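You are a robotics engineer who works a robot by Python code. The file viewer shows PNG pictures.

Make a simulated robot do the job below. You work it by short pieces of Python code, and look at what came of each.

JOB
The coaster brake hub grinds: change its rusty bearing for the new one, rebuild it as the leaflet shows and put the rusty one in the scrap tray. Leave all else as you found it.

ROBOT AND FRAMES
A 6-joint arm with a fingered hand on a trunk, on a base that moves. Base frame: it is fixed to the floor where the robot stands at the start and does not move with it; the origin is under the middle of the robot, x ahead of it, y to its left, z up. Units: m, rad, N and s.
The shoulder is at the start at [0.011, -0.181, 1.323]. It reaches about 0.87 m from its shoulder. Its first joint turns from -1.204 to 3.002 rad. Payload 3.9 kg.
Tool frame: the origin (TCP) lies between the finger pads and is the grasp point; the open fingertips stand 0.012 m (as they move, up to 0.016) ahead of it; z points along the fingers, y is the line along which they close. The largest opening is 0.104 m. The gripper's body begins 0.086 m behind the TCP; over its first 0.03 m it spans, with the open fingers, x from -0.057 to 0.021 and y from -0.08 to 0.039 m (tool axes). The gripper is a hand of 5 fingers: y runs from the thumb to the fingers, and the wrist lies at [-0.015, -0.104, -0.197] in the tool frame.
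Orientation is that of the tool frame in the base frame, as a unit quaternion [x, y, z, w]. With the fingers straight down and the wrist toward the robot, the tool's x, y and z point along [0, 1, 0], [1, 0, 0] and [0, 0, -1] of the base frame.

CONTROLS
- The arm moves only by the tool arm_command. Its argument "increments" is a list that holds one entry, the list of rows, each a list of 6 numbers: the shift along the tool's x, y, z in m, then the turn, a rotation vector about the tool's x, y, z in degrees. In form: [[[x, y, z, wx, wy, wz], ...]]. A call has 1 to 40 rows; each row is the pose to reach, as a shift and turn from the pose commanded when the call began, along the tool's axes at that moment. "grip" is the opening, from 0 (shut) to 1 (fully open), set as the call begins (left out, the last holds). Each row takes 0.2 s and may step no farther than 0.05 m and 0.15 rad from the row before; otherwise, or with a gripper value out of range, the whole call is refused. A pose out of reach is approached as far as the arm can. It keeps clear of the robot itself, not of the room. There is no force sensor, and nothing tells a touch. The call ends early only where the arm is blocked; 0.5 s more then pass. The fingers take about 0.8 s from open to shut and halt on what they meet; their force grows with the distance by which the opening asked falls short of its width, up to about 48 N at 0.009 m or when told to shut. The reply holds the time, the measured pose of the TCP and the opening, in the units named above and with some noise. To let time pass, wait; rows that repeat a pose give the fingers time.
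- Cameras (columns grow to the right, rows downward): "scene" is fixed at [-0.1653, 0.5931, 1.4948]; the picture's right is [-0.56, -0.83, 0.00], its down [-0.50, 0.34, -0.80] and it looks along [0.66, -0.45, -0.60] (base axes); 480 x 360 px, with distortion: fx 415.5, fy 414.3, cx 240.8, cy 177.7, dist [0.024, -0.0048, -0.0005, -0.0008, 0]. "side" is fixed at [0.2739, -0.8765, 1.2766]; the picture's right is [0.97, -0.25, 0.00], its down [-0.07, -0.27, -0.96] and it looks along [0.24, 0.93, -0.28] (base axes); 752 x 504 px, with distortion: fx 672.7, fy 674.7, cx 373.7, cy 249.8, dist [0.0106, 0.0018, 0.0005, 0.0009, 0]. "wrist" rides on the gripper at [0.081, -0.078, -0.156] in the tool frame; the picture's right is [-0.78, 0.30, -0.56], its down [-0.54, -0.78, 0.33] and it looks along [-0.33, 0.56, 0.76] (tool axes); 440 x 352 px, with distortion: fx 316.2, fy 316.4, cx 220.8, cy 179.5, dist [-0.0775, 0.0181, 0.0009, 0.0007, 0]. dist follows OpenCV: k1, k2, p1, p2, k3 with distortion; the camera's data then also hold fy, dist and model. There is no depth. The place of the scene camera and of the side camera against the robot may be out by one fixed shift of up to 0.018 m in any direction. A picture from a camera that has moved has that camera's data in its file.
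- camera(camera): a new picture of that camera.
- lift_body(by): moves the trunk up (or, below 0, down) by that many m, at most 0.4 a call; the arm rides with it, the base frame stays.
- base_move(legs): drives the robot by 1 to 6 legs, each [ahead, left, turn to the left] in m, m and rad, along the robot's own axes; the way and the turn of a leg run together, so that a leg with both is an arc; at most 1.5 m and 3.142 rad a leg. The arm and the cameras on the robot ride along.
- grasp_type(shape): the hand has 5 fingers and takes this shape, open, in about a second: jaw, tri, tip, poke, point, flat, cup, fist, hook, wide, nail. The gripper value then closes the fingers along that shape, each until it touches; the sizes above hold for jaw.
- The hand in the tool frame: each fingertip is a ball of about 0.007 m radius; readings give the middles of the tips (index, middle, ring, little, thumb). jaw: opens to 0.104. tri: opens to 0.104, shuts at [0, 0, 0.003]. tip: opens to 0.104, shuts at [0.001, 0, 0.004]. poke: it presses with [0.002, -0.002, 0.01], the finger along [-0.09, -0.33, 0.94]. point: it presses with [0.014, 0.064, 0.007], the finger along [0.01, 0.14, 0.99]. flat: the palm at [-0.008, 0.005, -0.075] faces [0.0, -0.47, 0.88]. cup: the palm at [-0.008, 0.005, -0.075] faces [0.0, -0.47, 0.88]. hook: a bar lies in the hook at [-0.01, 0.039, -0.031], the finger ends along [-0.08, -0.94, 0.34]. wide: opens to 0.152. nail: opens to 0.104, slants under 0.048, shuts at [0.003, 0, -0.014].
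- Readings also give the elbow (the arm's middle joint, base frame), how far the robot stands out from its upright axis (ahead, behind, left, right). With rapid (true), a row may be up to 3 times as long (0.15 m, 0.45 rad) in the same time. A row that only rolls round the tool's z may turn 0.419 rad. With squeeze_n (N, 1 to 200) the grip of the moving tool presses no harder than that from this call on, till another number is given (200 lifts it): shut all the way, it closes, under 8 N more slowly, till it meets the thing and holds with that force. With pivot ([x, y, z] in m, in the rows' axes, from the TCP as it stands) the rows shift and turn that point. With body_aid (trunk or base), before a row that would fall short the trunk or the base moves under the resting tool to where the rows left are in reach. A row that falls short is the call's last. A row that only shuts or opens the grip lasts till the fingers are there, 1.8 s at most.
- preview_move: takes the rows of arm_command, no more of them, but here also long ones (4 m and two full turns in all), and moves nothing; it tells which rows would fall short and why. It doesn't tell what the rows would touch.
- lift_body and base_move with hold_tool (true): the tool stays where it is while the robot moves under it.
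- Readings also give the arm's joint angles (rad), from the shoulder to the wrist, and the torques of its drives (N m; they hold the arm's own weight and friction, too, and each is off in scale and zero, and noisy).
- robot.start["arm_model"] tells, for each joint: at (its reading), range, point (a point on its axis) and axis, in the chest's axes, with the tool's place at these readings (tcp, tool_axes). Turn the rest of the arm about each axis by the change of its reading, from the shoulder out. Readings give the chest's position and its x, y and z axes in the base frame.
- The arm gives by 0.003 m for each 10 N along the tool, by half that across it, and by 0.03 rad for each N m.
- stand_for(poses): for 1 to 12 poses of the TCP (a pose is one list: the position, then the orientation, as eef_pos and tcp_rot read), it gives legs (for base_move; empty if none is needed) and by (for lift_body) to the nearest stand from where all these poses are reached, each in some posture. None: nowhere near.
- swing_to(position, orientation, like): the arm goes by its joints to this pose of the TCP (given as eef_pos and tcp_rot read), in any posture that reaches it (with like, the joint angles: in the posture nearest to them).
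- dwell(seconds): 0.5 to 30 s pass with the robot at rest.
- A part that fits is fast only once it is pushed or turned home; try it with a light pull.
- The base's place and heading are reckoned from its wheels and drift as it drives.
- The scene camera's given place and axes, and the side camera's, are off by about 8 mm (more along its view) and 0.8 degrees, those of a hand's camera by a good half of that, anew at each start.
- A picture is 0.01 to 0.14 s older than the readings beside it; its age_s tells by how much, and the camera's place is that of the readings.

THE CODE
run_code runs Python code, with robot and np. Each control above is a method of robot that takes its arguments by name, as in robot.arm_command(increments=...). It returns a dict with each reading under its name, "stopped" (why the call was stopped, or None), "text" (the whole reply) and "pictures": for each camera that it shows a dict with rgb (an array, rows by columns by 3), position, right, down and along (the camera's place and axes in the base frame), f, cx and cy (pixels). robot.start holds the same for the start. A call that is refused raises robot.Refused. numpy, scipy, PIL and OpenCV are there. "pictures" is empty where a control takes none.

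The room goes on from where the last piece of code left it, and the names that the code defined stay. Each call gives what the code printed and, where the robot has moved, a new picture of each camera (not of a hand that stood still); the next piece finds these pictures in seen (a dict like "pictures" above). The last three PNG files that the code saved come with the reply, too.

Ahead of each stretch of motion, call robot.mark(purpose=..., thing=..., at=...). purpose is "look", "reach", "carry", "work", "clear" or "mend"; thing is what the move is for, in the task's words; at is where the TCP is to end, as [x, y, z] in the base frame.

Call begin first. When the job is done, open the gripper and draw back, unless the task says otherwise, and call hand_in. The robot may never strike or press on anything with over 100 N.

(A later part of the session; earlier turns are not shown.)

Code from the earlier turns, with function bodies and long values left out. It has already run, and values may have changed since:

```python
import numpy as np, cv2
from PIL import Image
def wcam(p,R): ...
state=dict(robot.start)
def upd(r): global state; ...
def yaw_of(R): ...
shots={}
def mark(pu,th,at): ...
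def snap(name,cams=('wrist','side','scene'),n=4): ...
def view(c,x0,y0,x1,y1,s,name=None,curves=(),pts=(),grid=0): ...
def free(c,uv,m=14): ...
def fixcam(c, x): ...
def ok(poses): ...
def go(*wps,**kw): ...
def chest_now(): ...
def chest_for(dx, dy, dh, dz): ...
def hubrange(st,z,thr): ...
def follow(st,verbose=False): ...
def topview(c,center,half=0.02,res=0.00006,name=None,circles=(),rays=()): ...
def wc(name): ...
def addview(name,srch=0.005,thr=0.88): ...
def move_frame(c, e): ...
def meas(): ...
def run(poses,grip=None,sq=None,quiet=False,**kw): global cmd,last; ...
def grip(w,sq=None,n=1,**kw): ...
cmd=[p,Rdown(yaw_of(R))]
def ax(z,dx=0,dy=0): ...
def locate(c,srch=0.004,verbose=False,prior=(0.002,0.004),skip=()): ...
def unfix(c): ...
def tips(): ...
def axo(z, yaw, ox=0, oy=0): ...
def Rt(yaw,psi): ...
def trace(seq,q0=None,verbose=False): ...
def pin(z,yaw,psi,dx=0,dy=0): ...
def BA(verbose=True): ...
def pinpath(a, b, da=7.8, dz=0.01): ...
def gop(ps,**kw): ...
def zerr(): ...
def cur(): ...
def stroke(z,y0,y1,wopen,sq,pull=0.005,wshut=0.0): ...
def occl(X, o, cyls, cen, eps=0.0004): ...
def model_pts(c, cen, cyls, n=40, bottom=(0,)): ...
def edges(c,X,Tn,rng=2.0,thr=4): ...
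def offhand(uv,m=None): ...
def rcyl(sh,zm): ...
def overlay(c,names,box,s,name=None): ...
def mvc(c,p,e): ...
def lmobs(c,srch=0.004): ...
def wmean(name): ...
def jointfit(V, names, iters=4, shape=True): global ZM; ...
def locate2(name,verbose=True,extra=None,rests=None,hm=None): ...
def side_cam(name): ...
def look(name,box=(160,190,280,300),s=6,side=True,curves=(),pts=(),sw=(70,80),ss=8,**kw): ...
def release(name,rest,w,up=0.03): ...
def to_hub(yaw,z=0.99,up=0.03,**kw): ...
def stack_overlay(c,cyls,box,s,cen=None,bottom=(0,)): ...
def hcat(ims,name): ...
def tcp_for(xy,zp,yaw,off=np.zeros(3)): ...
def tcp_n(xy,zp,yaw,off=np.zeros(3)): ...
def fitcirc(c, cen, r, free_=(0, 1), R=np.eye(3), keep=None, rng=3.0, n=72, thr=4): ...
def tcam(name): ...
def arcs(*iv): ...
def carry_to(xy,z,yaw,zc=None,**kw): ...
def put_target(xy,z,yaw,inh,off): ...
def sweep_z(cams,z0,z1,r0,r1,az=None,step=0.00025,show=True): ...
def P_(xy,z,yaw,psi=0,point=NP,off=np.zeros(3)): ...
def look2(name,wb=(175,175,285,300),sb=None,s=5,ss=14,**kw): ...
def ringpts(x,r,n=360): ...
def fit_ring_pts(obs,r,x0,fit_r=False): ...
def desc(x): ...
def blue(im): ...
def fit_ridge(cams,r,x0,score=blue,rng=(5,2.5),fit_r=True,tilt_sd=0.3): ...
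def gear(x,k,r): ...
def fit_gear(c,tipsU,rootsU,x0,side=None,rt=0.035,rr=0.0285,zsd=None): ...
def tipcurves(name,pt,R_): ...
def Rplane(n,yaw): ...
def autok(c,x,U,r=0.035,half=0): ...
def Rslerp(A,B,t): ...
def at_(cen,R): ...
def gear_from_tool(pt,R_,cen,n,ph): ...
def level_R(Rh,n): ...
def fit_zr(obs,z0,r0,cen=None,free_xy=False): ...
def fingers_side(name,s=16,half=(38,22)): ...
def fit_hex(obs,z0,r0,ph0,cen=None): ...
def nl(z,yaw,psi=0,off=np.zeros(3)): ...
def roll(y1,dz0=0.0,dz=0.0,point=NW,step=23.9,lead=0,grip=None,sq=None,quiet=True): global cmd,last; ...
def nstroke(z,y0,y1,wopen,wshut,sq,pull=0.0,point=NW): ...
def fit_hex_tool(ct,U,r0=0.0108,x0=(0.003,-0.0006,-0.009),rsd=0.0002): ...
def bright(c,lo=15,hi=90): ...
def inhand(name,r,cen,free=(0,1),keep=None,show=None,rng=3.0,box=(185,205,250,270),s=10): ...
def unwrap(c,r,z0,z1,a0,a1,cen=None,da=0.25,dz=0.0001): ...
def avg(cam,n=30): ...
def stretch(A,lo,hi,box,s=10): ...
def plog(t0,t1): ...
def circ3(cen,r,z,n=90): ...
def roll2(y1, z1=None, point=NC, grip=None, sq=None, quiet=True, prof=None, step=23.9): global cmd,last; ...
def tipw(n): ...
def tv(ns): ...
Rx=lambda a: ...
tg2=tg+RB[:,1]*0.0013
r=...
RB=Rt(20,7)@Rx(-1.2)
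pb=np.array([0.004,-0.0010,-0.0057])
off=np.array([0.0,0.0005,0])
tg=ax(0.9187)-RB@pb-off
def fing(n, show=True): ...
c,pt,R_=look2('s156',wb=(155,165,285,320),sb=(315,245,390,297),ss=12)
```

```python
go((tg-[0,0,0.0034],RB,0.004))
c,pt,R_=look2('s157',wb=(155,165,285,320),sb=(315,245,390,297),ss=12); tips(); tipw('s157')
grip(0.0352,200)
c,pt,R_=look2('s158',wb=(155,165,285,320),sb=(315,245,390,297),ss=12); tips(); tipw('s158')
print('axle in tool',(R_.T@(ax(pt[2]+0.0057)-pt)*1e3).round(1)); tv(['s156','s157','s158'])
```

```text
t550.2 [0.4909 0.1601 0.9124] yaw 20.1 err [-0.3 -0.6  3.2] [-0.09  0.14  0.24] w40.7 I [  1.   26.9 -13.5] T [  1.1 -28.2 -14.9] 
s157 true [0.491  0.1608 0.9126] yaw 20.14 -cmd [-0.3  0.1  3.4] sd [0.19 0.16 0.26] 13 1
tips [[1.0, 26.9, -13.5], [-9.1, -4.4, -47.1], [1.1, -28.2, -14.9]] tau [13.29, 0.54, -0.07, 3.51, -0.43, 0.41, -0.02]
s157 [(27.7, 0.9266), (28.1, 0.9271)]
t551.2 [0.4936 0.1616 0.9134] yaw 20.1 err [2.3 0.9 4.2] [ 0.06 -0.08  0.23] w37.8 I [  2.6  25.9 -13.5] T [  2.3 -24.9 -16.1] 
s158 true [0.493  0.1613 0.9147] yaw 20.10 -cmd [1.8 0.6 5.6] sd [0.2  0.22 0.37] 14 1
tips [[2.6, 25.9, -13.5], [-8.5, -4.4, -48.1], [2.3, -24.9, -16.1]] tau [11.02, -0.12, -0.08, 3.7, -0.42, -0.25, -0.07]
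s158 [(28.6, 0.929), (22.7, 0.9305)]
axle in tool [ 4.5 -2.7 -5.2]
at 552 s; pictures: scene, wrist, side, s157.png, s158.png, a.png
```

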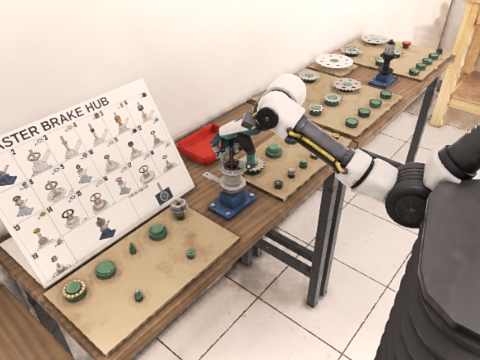

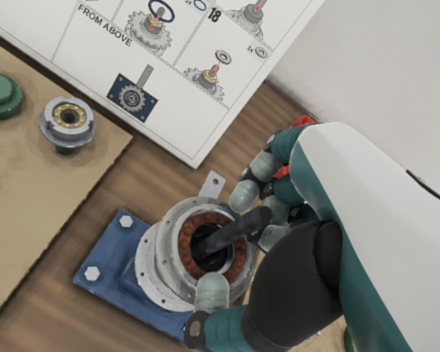

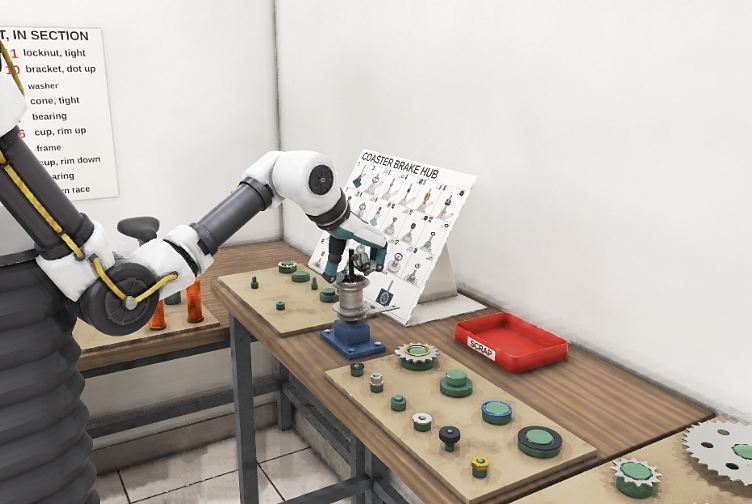

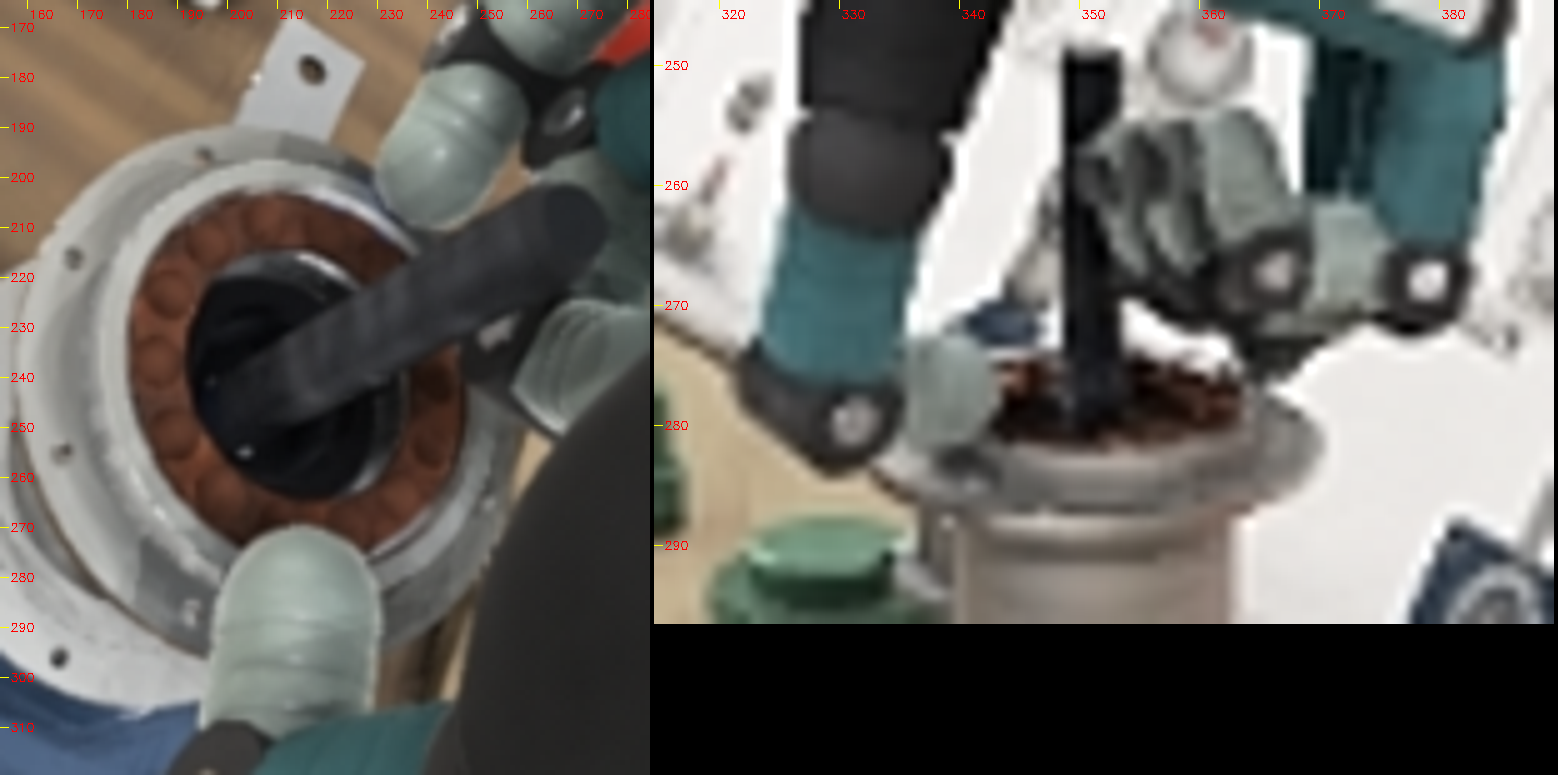

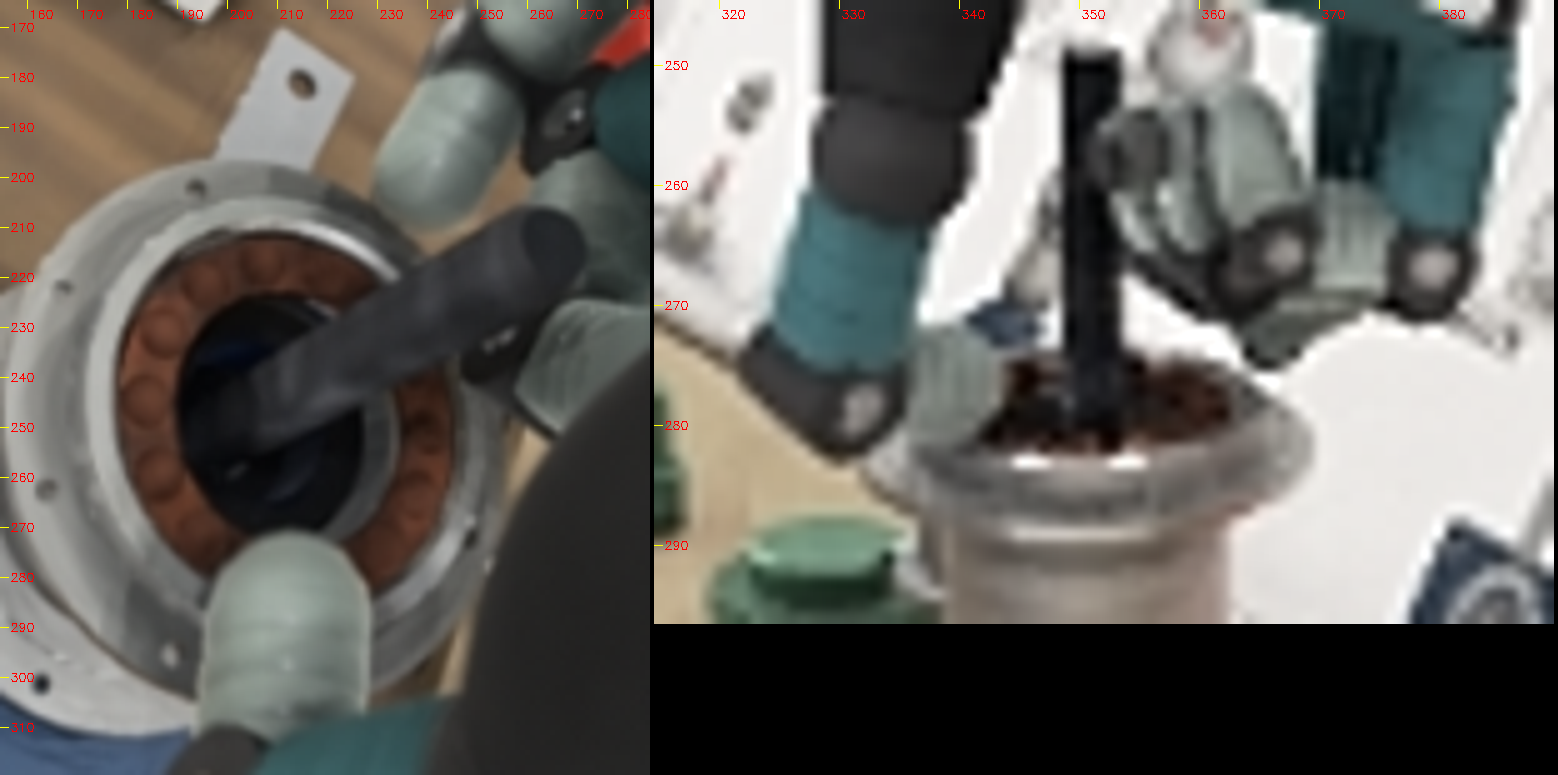

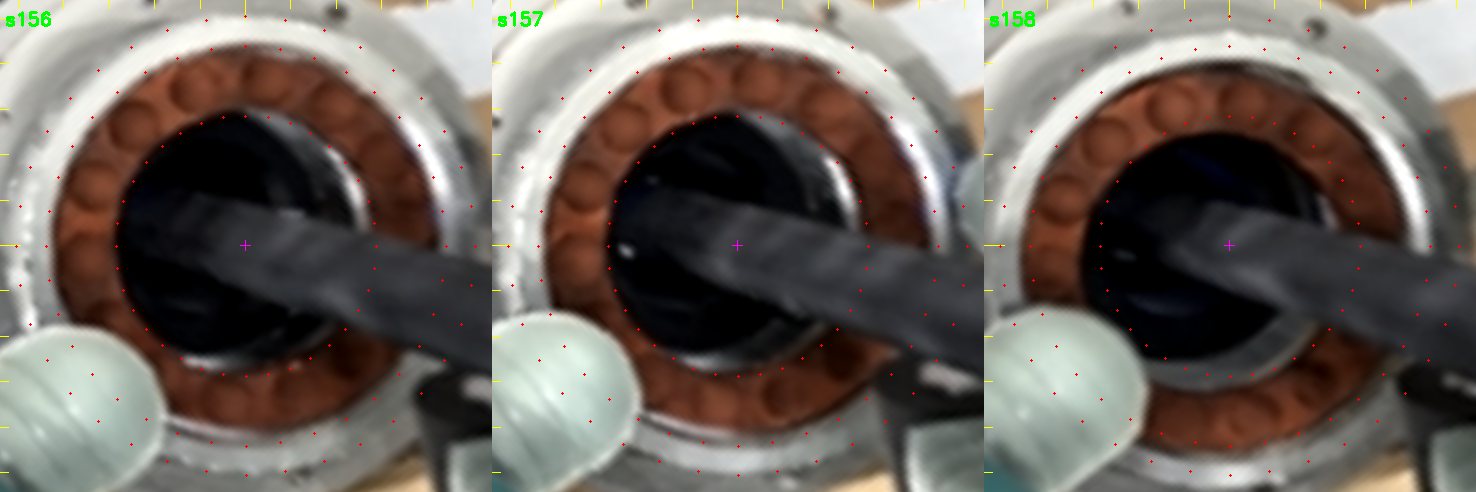

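```python
RT=Rt(-4,7); pn=np.array([0.0015,0.0,0.0135])
tg=ax(0.9187)-RT@pn
mark('mend','rusty bearing',tg)
p=cmd[0].copy()
go((p+[0,0,0.012],RB,0.012),(tg+[0,0,0.018],RT,0.02,0.14),grip=0.042,sq=200)
upd(robot.grasp_type(shape='tip'))
go((tg+[0,0,0.007],RT,0.006),grip=0.029,sq=200); grip(None)
c,pt,R_=look2('s159',wb=(145,175,275,320),sb=(320,255,384,292),ss=16); tips(); tipw('s159'); tv(['s158','s159'])
print('axle in tool',(R_.T@(ax(pt[2]-0.0135)-pt)*1e3).round(1))
```

```text
t553.2 [0.4902 0.1599 0.9498] yaw -3.9 err [ 1.3 -0.9 -0.1] [0.13 0.02 0.07] w42.4 I [  1.7  28.3 -14.7] T [  2.2 -30.3 -14.7] 
t555.1 [0.4886 0.161  0.9391] yaw -3.7 err [-0.3  0.2  0.2] [0.12 0.04 0.26] w50.3 I [-0.2 29.4  3.5] T [ -0.1 -31.    3.6] 
t556.1 [0.4887 0.1609 0.9394] yaw -3.8 err [-0.2  0.1  0.5] [0.13 0.02 0.25] w22.3 I [ 0.7 16.1  3.3] T [  1.3 -16.2   2.2] 
s159 true [0.4887 0.1615 0.939 ] yaw -3.72 -cmd [-0.1  0.7  0.1] sd [0.24 0.19 0.3 ] 14 0
tips [[0.7, 16.1, 3.3], [-8.5, -4.4, -48.1], [1.3, -16.2, 2.2]] tau [17.09, -1.21, -0.17, 5.63, -0.83, 0.81, 0.01]
s159 [(15.9, 0.9358), (16.4, 0.937)]
axle in tool [ 0.7  0.2 13.7]
at 556 s; pictures: scene, wrist, side, s159.png, a.png
```

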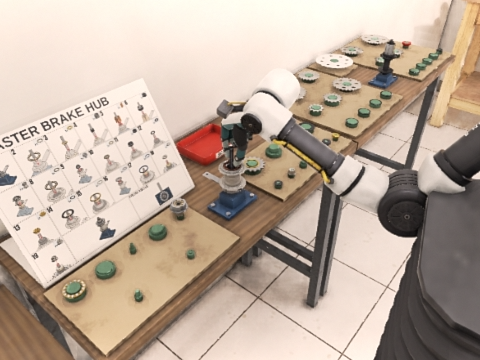

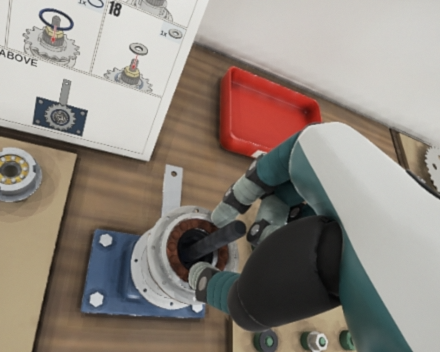

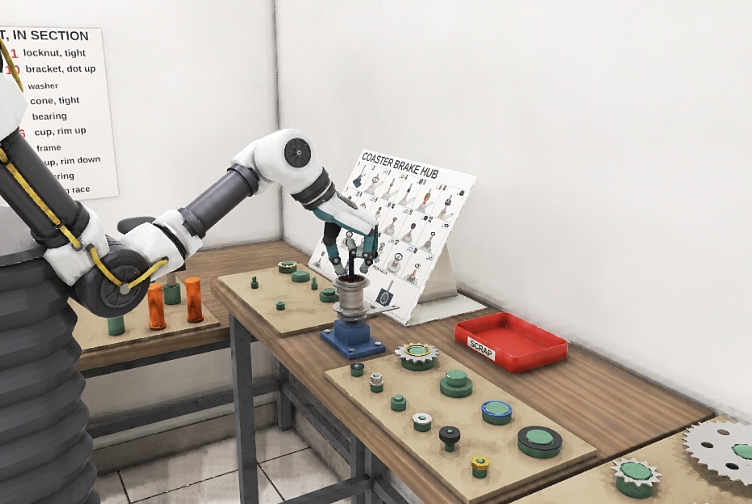

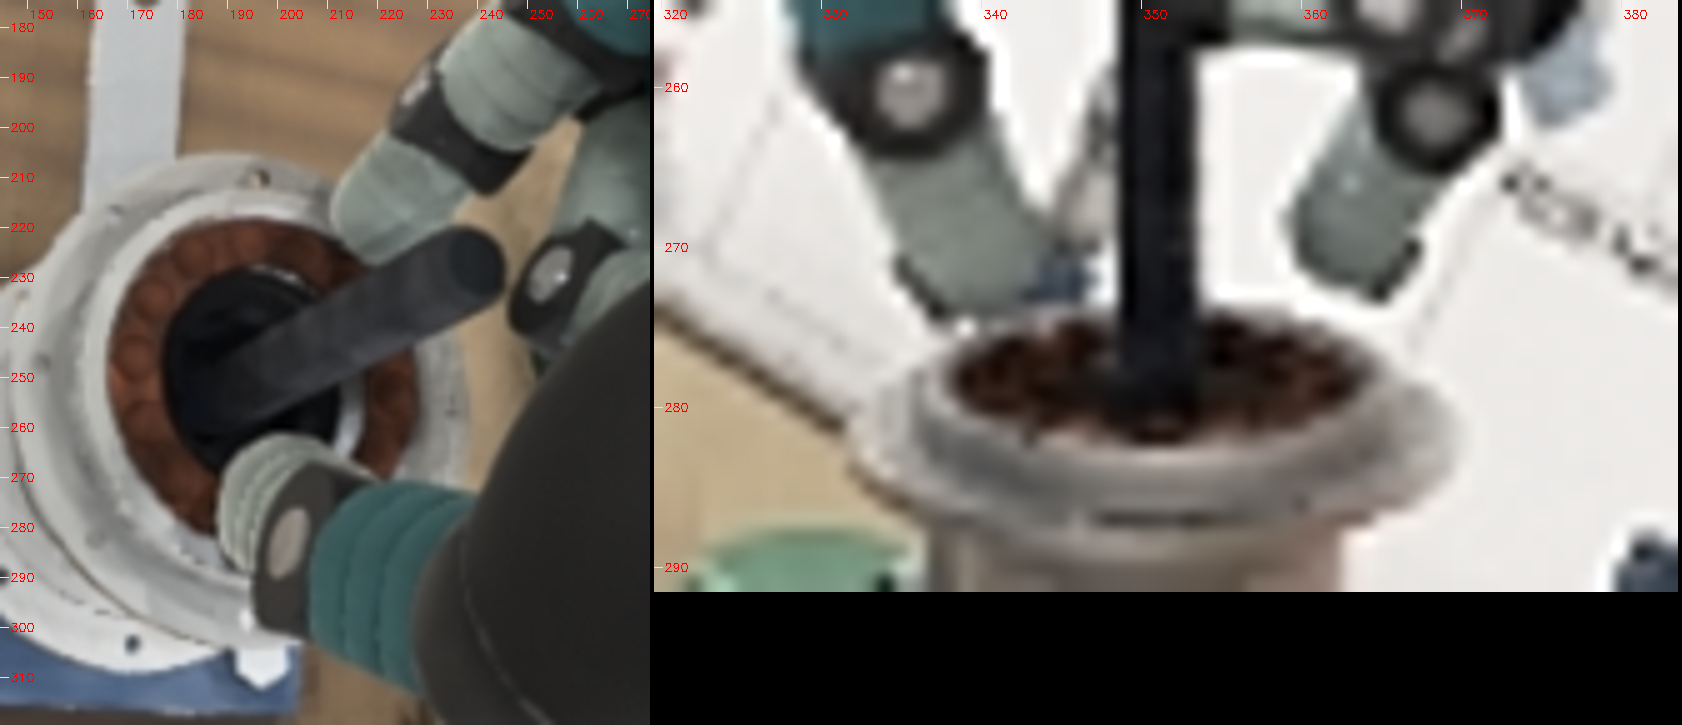

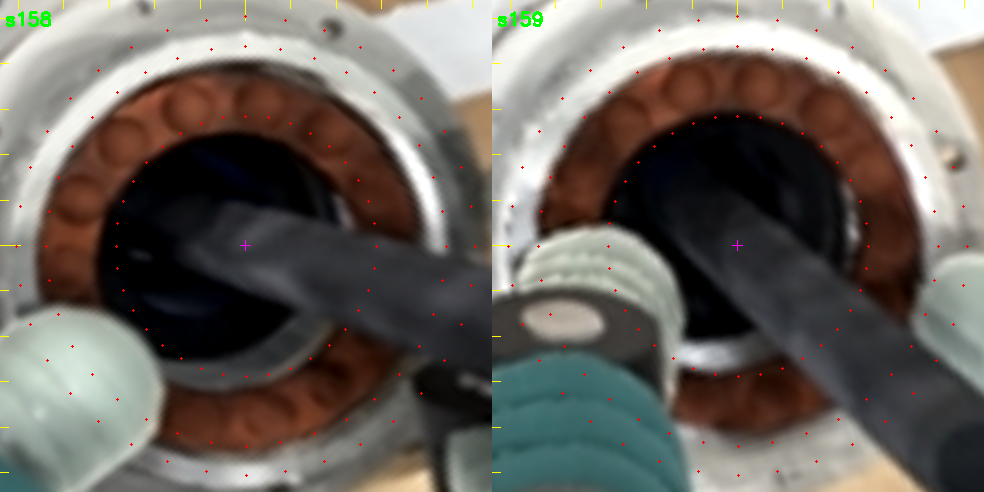

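```python
def sideview(n,box=(326,262,377,288),s=28,extra=(),name='a.png'):
    cd=side_cam(n); e=np.array([np.cos(np.radians(yaw_of(cmd[1]))),np.sin(np.radians(yaw_of(cmd[1]))),0])
    G=np.array([ax(z)+e*r for z in np.arange(0.9187,0.9290,0.002) for r in (-0.0252,-0.0213,0.0213,0.0252)])
    return view(cd,*box,s,name,grid=5,curves=[(G,(255,0,0))]+list(extra))
d=snap('s160',('side','wrist'),n=14); _=sideview('s160'); c,pt,R_=locate2('s160')
```

```text
s160 true [0.4887 0.1615 0.939 ] yaw -3.72 -cmd [-0.1  0.7  0.1] sd [0.24 0.19 0.3 ] 14 0
at 556 s; pictures: a.png
```

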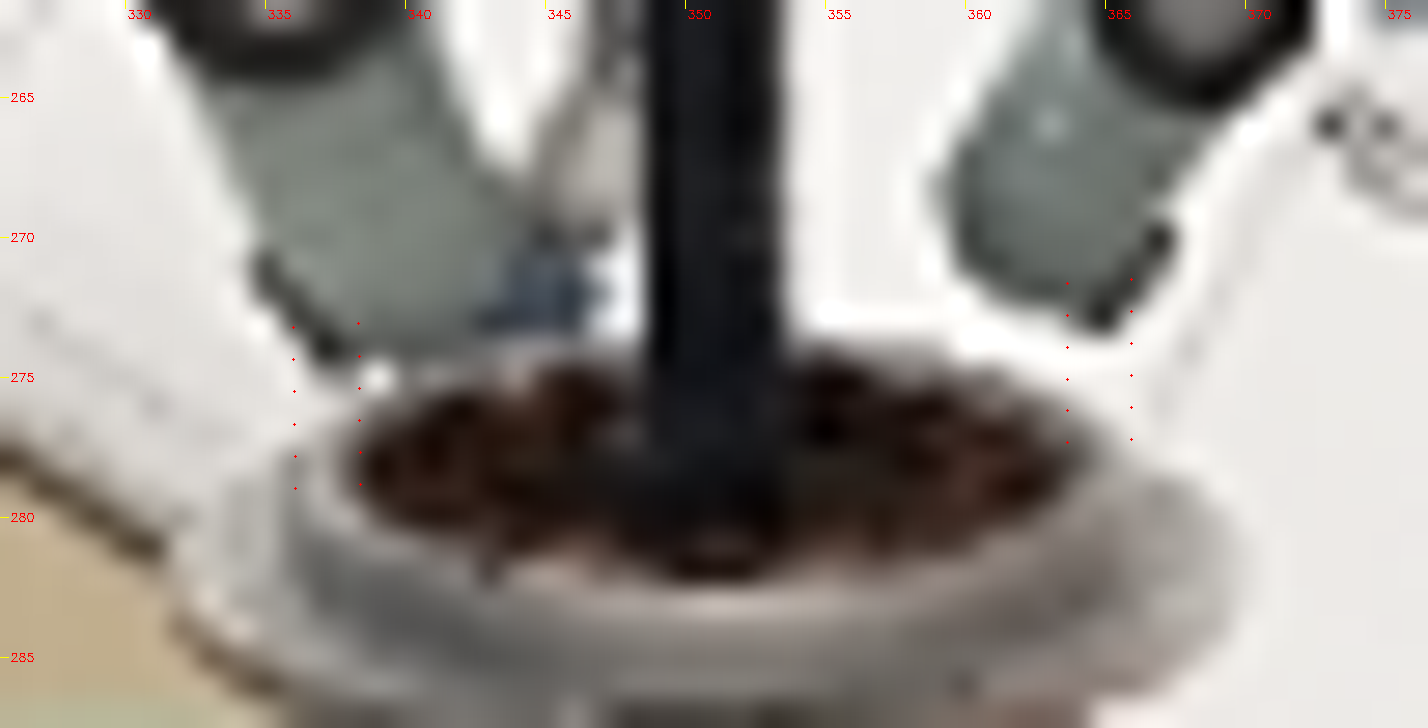

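```python
RT2=RT@Rx(-0.8); cen=cmd[0]+RT@pn
tg=cen-RT2@pn; tg[2]=0.9302
go((tg,RT2,0.0035))
d=snap('s161',('side','wrist'),n=8); i1=sideview('s161',name=None,s=24); tips()
grip(0.0240,7)
d=snap('s162',('side','wrist'),n=8); i2=sideview('s162',name=None,s=24); tips()
Image.fromarray(np.vstack([i1,i2])).save('b.png'); tv(['s160','s161','s162'])
```

```text
t557.3 [0.4872 0.1603 0.9316] yaw -3.7 err [-1.5 -0.5  1.4] [ 0.16 -0.08  0.43] w31.6 I [ 1.  22.   4.3] T [  0.2 -22.6   3.5] 
tips [[1.0, 22.0, 4.3], [-9.1, -3.9, -47.2], [0.2, -22.6, 3.5]] tau [14.4, -0.86, -0.09, 5.03, -0.66, 0.54, -0.04]
t558.6 [0.4883 0.1599 0.9315] yaw -3.7 err [-0.3 -0.8  1.3] [ 0.2  -0.14  0.4 ] w21.3 I [ 0.8 16.1  2.9] T [ -0.2 -18.5   2.9] 
tips [[0.8, 16.1, 2.9], [-7.8, -4.8, -50.4], [-0.2, -18.5, 2.9]] tau [15.65, -1.0, -0.04, 4.97, -0.81, 0.5, -0.06]
at 559 s; pictures: scene, wrist, side, b.png, a.png
```

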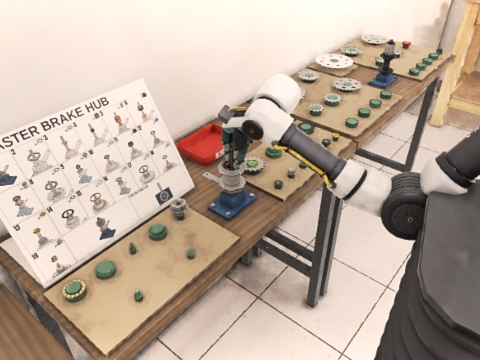

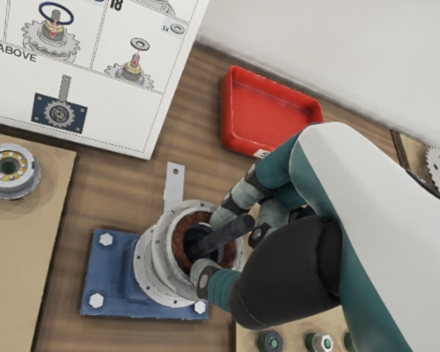

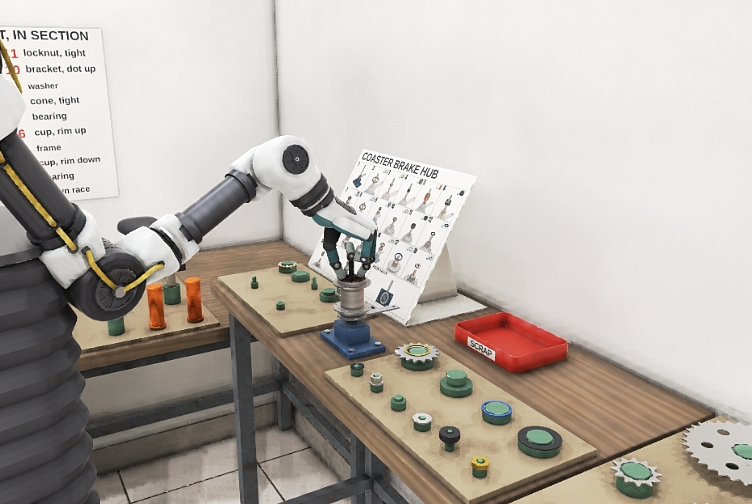

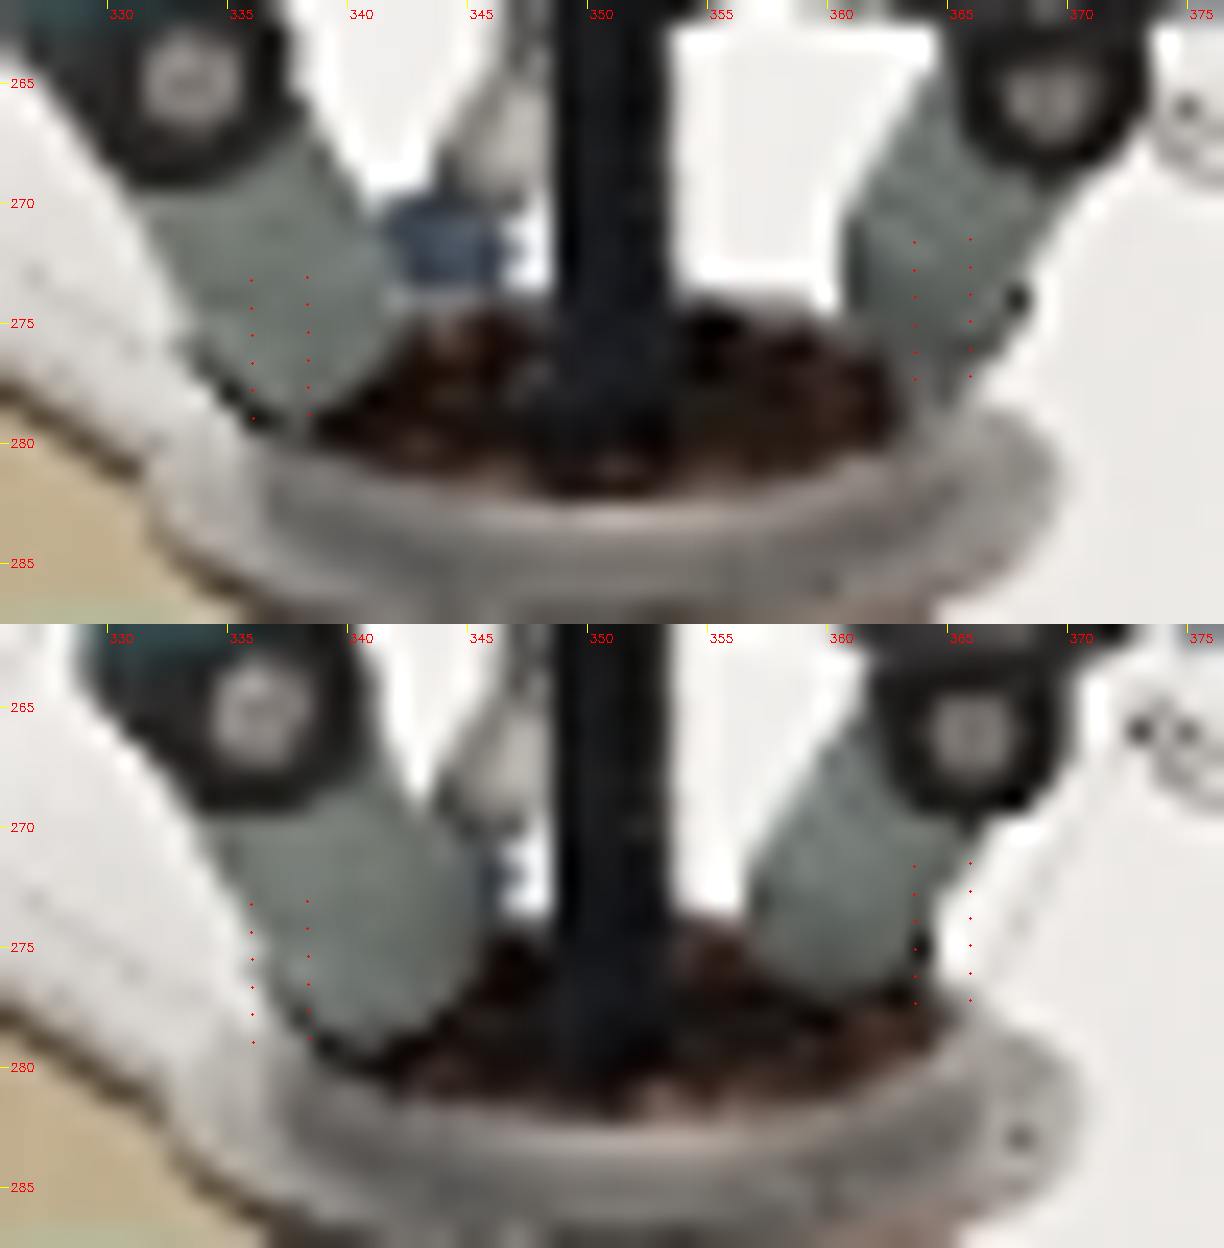

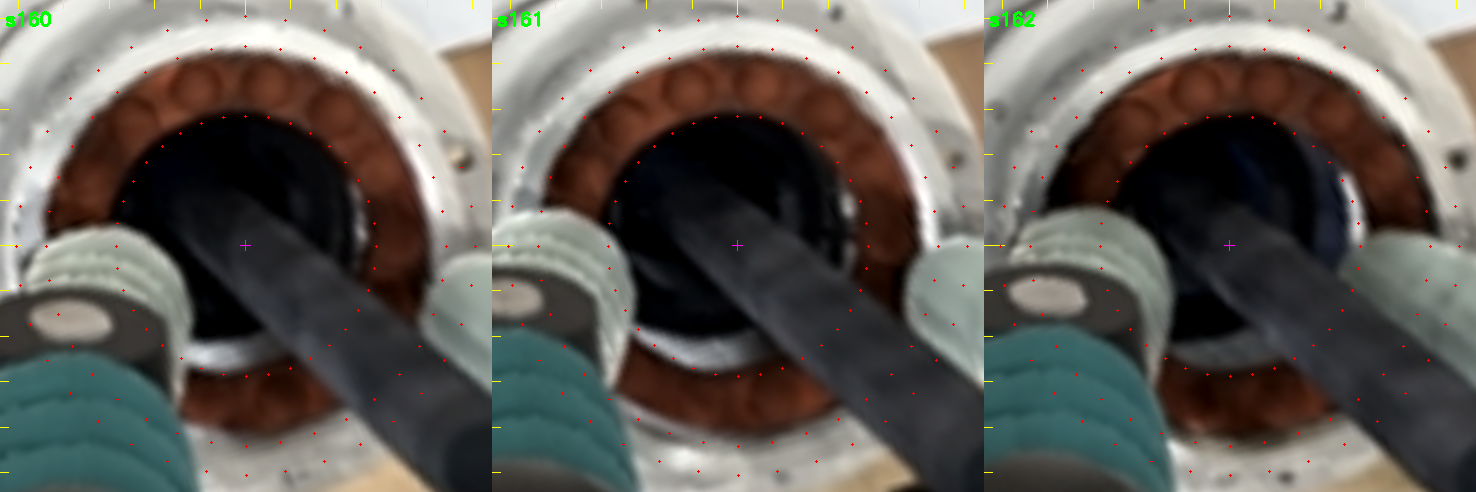

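```python
upd(robot.dwell(seconds=1.0)); tips(); print(state['gripper_width'], state['eef_pos'])
d=snap('s163',('side','wrist'),n=10); i2=sideview('s163',name='b.png',s=24,box=(322,250,381,295)); tv(['s162','s163'])
```

```text
tips [[-1.0, 21.2, 3.7], [-7.4, -3.5, -46.1], [-0.8, -19.5, 3.7]] tau [14.4, -1.51, -0.12, 4.26, -0.56, 0.07, -0.04]
0.0239 [0.4897, 0.1616, 0.9314]
at 560 s; pictures: scene, wrist, side, b.png, a.png
```

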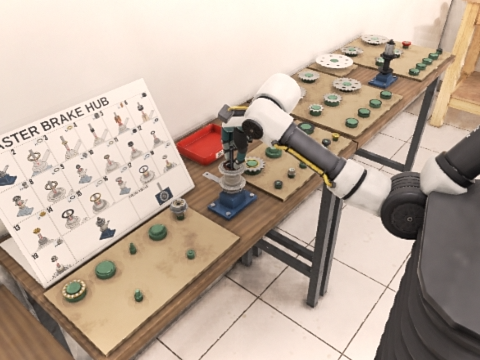

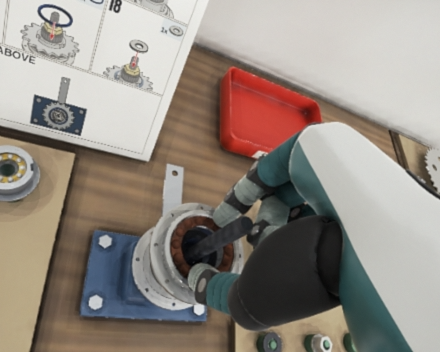

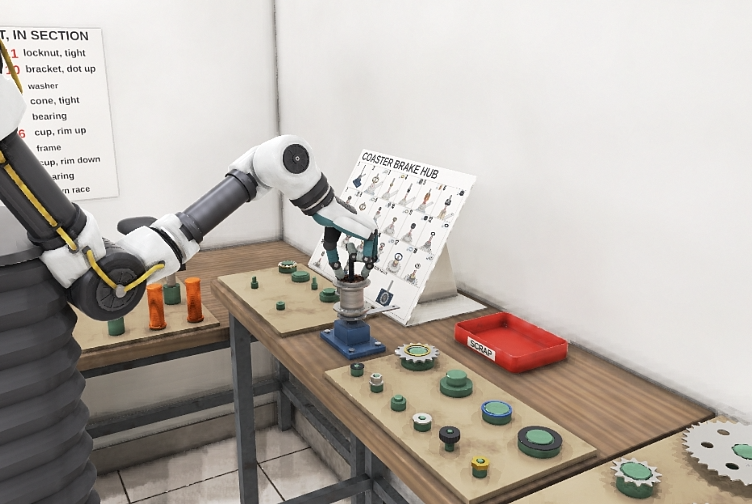

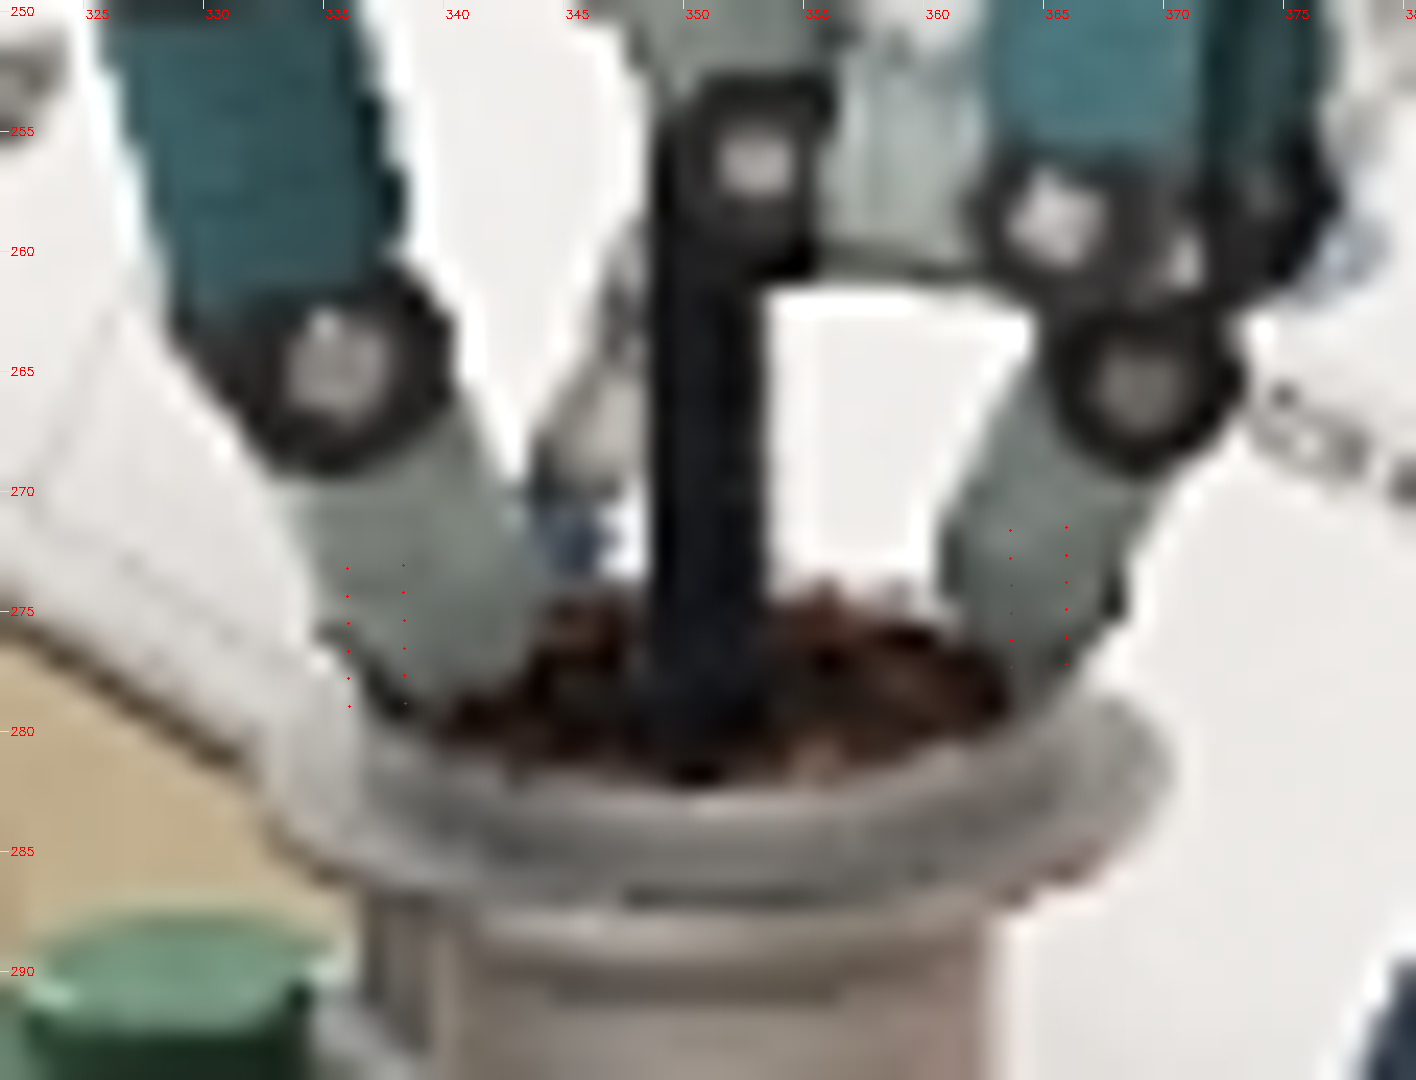

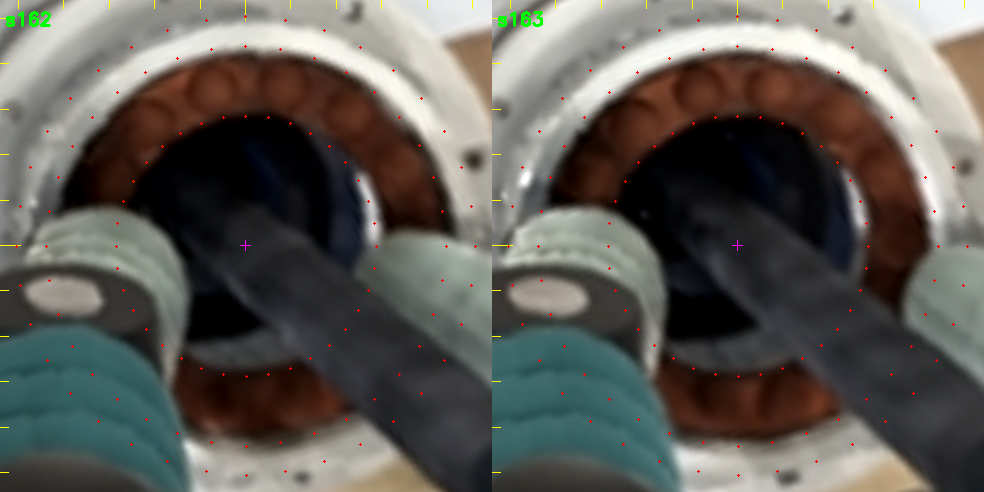

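```python
upd(robot.dwell(seconds=1.0)); tips(); print(state['gripper_width'], state['eef_pos'])
d=snap('s164',('side','wrist'),n=10); i2=sideview('s164',name='b.png',s=24,box=(322,250,381,295)); tv(['s163','s164'])
```

```text
tips [[1.5, 17.3, 3.9], [-7.6, -4.1, -48.2], [0.1, -19.4, 2.9]] tau [14.75, -1.63, 0.02, 4.59, -0.52, 0.27, -0.04]
0.0249 [0.4909, 0.162, 0.9308]
at 561 s; pictures: scene, wrist, side, b.png, a.png
```

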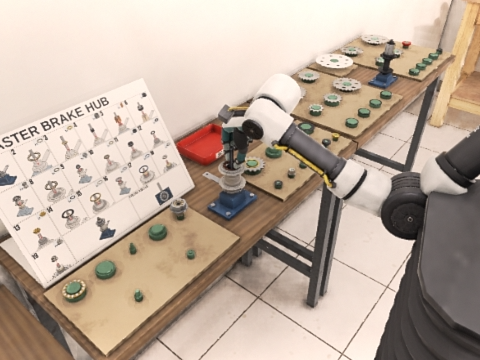

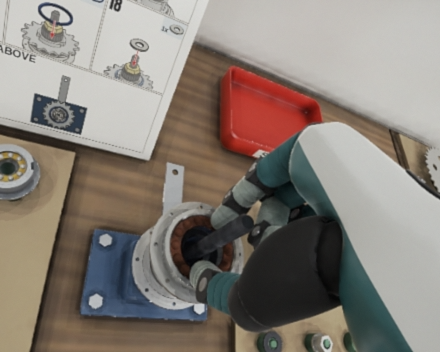

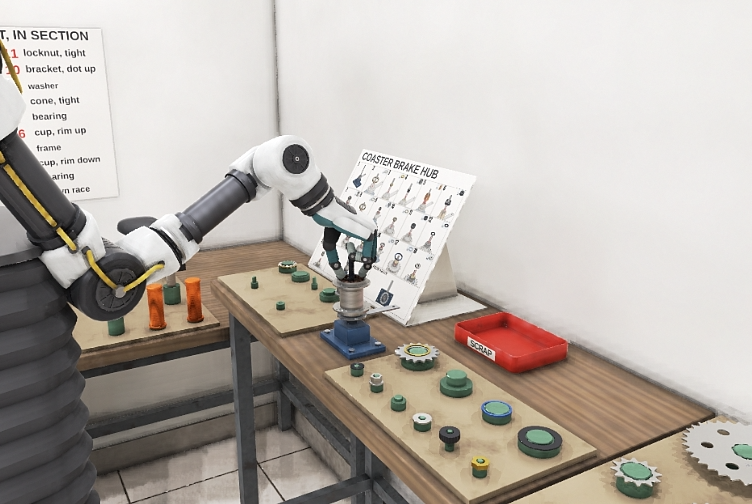

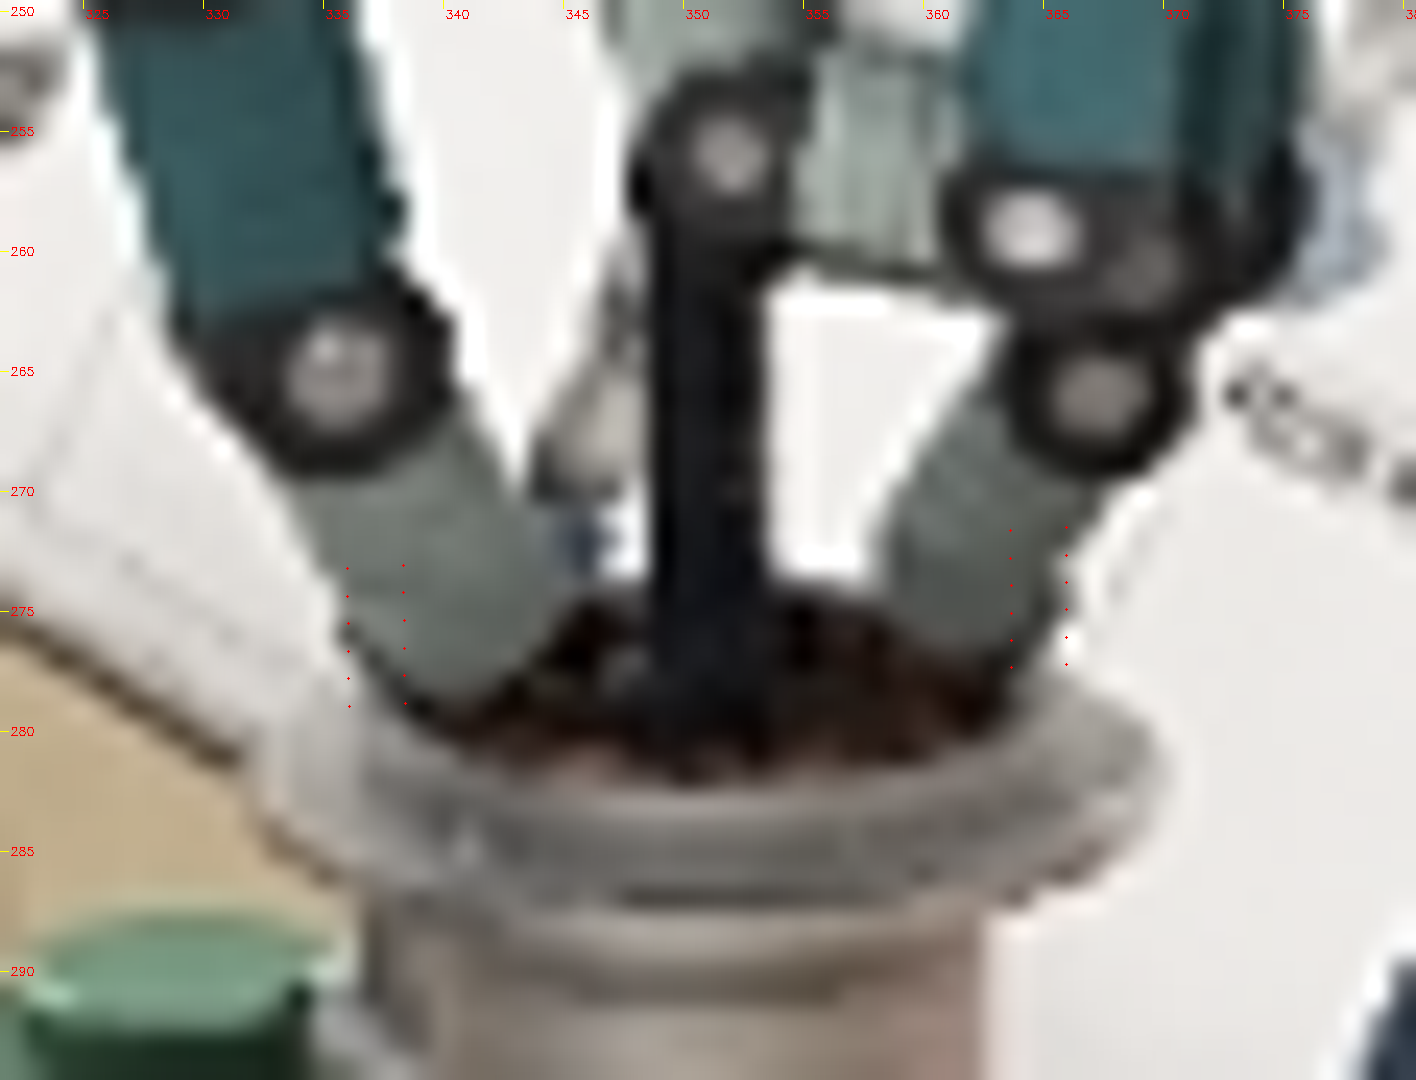

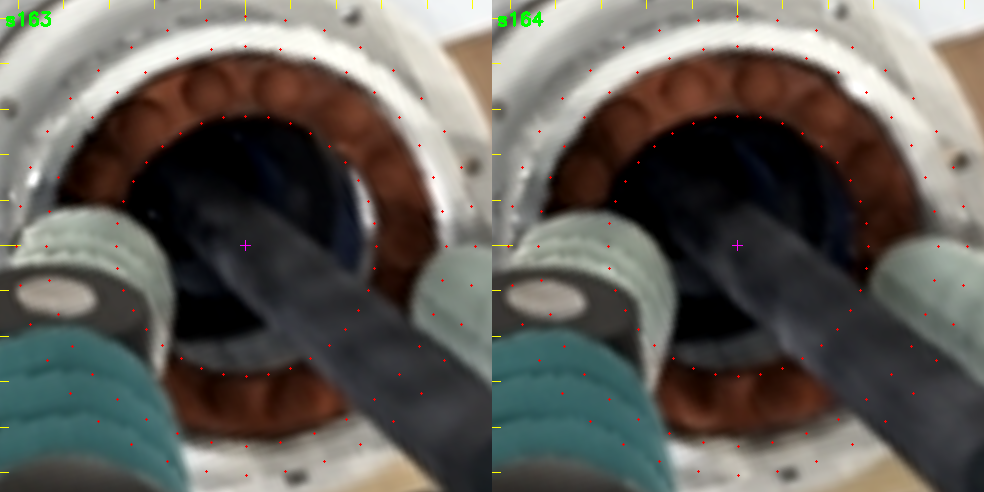

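```python
grip(0.014,3); tips()
d=snap('s165',('side','wrist'),n=6); i1=sideview('s165',name=None,s=18,box=(322,250,381,290))
mark('carry','rusty bearing',[0.70,0.085,0.83])
p=cmd[0].copy(); go((p+[0,0,0.013],RT2,0.007)); tips()
d=snap('s166',('side','wrist'),n=6); i2=sideview('s166',name=None,s=18,box=(322,250,381,290))
Image.fromarray(np.vstack([i1,i2])).save('b.png'); tv(['s164','s165','s166'])
```

```text
t565.8 [0.489  0.1607 0.9314] yaw -3.6 err [ 0.3 -0.1  1.2] [0.15 0.03 0.46] w23.6 I [ 0.9 15.3  2.4] T [ -0.2 -16.5   1.6] 
tips [[0.9, 15.3, 2.4], [-8.7, -2.6, -52.9], [-0.2, -16.5, 1.6]] tau [16.3, -1.31, -0.06, 5.2, -0.75, 0.88, 0.02]
t568.6 [0.4896 0.1608 0.9429] yaw -3.8 err [ 0.9  0.  -0.3] [ 0.12 -0.15  0.33] w18.9 I [ 0.9 15.3  2.4] T [ -0.2 -14.1   2.6] 
tips [[0.9, 15.3, 2.4], [-8.0, -3.8, -47.7], [-0.2, -14.1, 2.6]] tau [17.46, -1.39, -0.09, 5.29, -0.85, 0.92, 0.02]
at 569 s; pictures: scene, wrist, side, b.png, a.png
```

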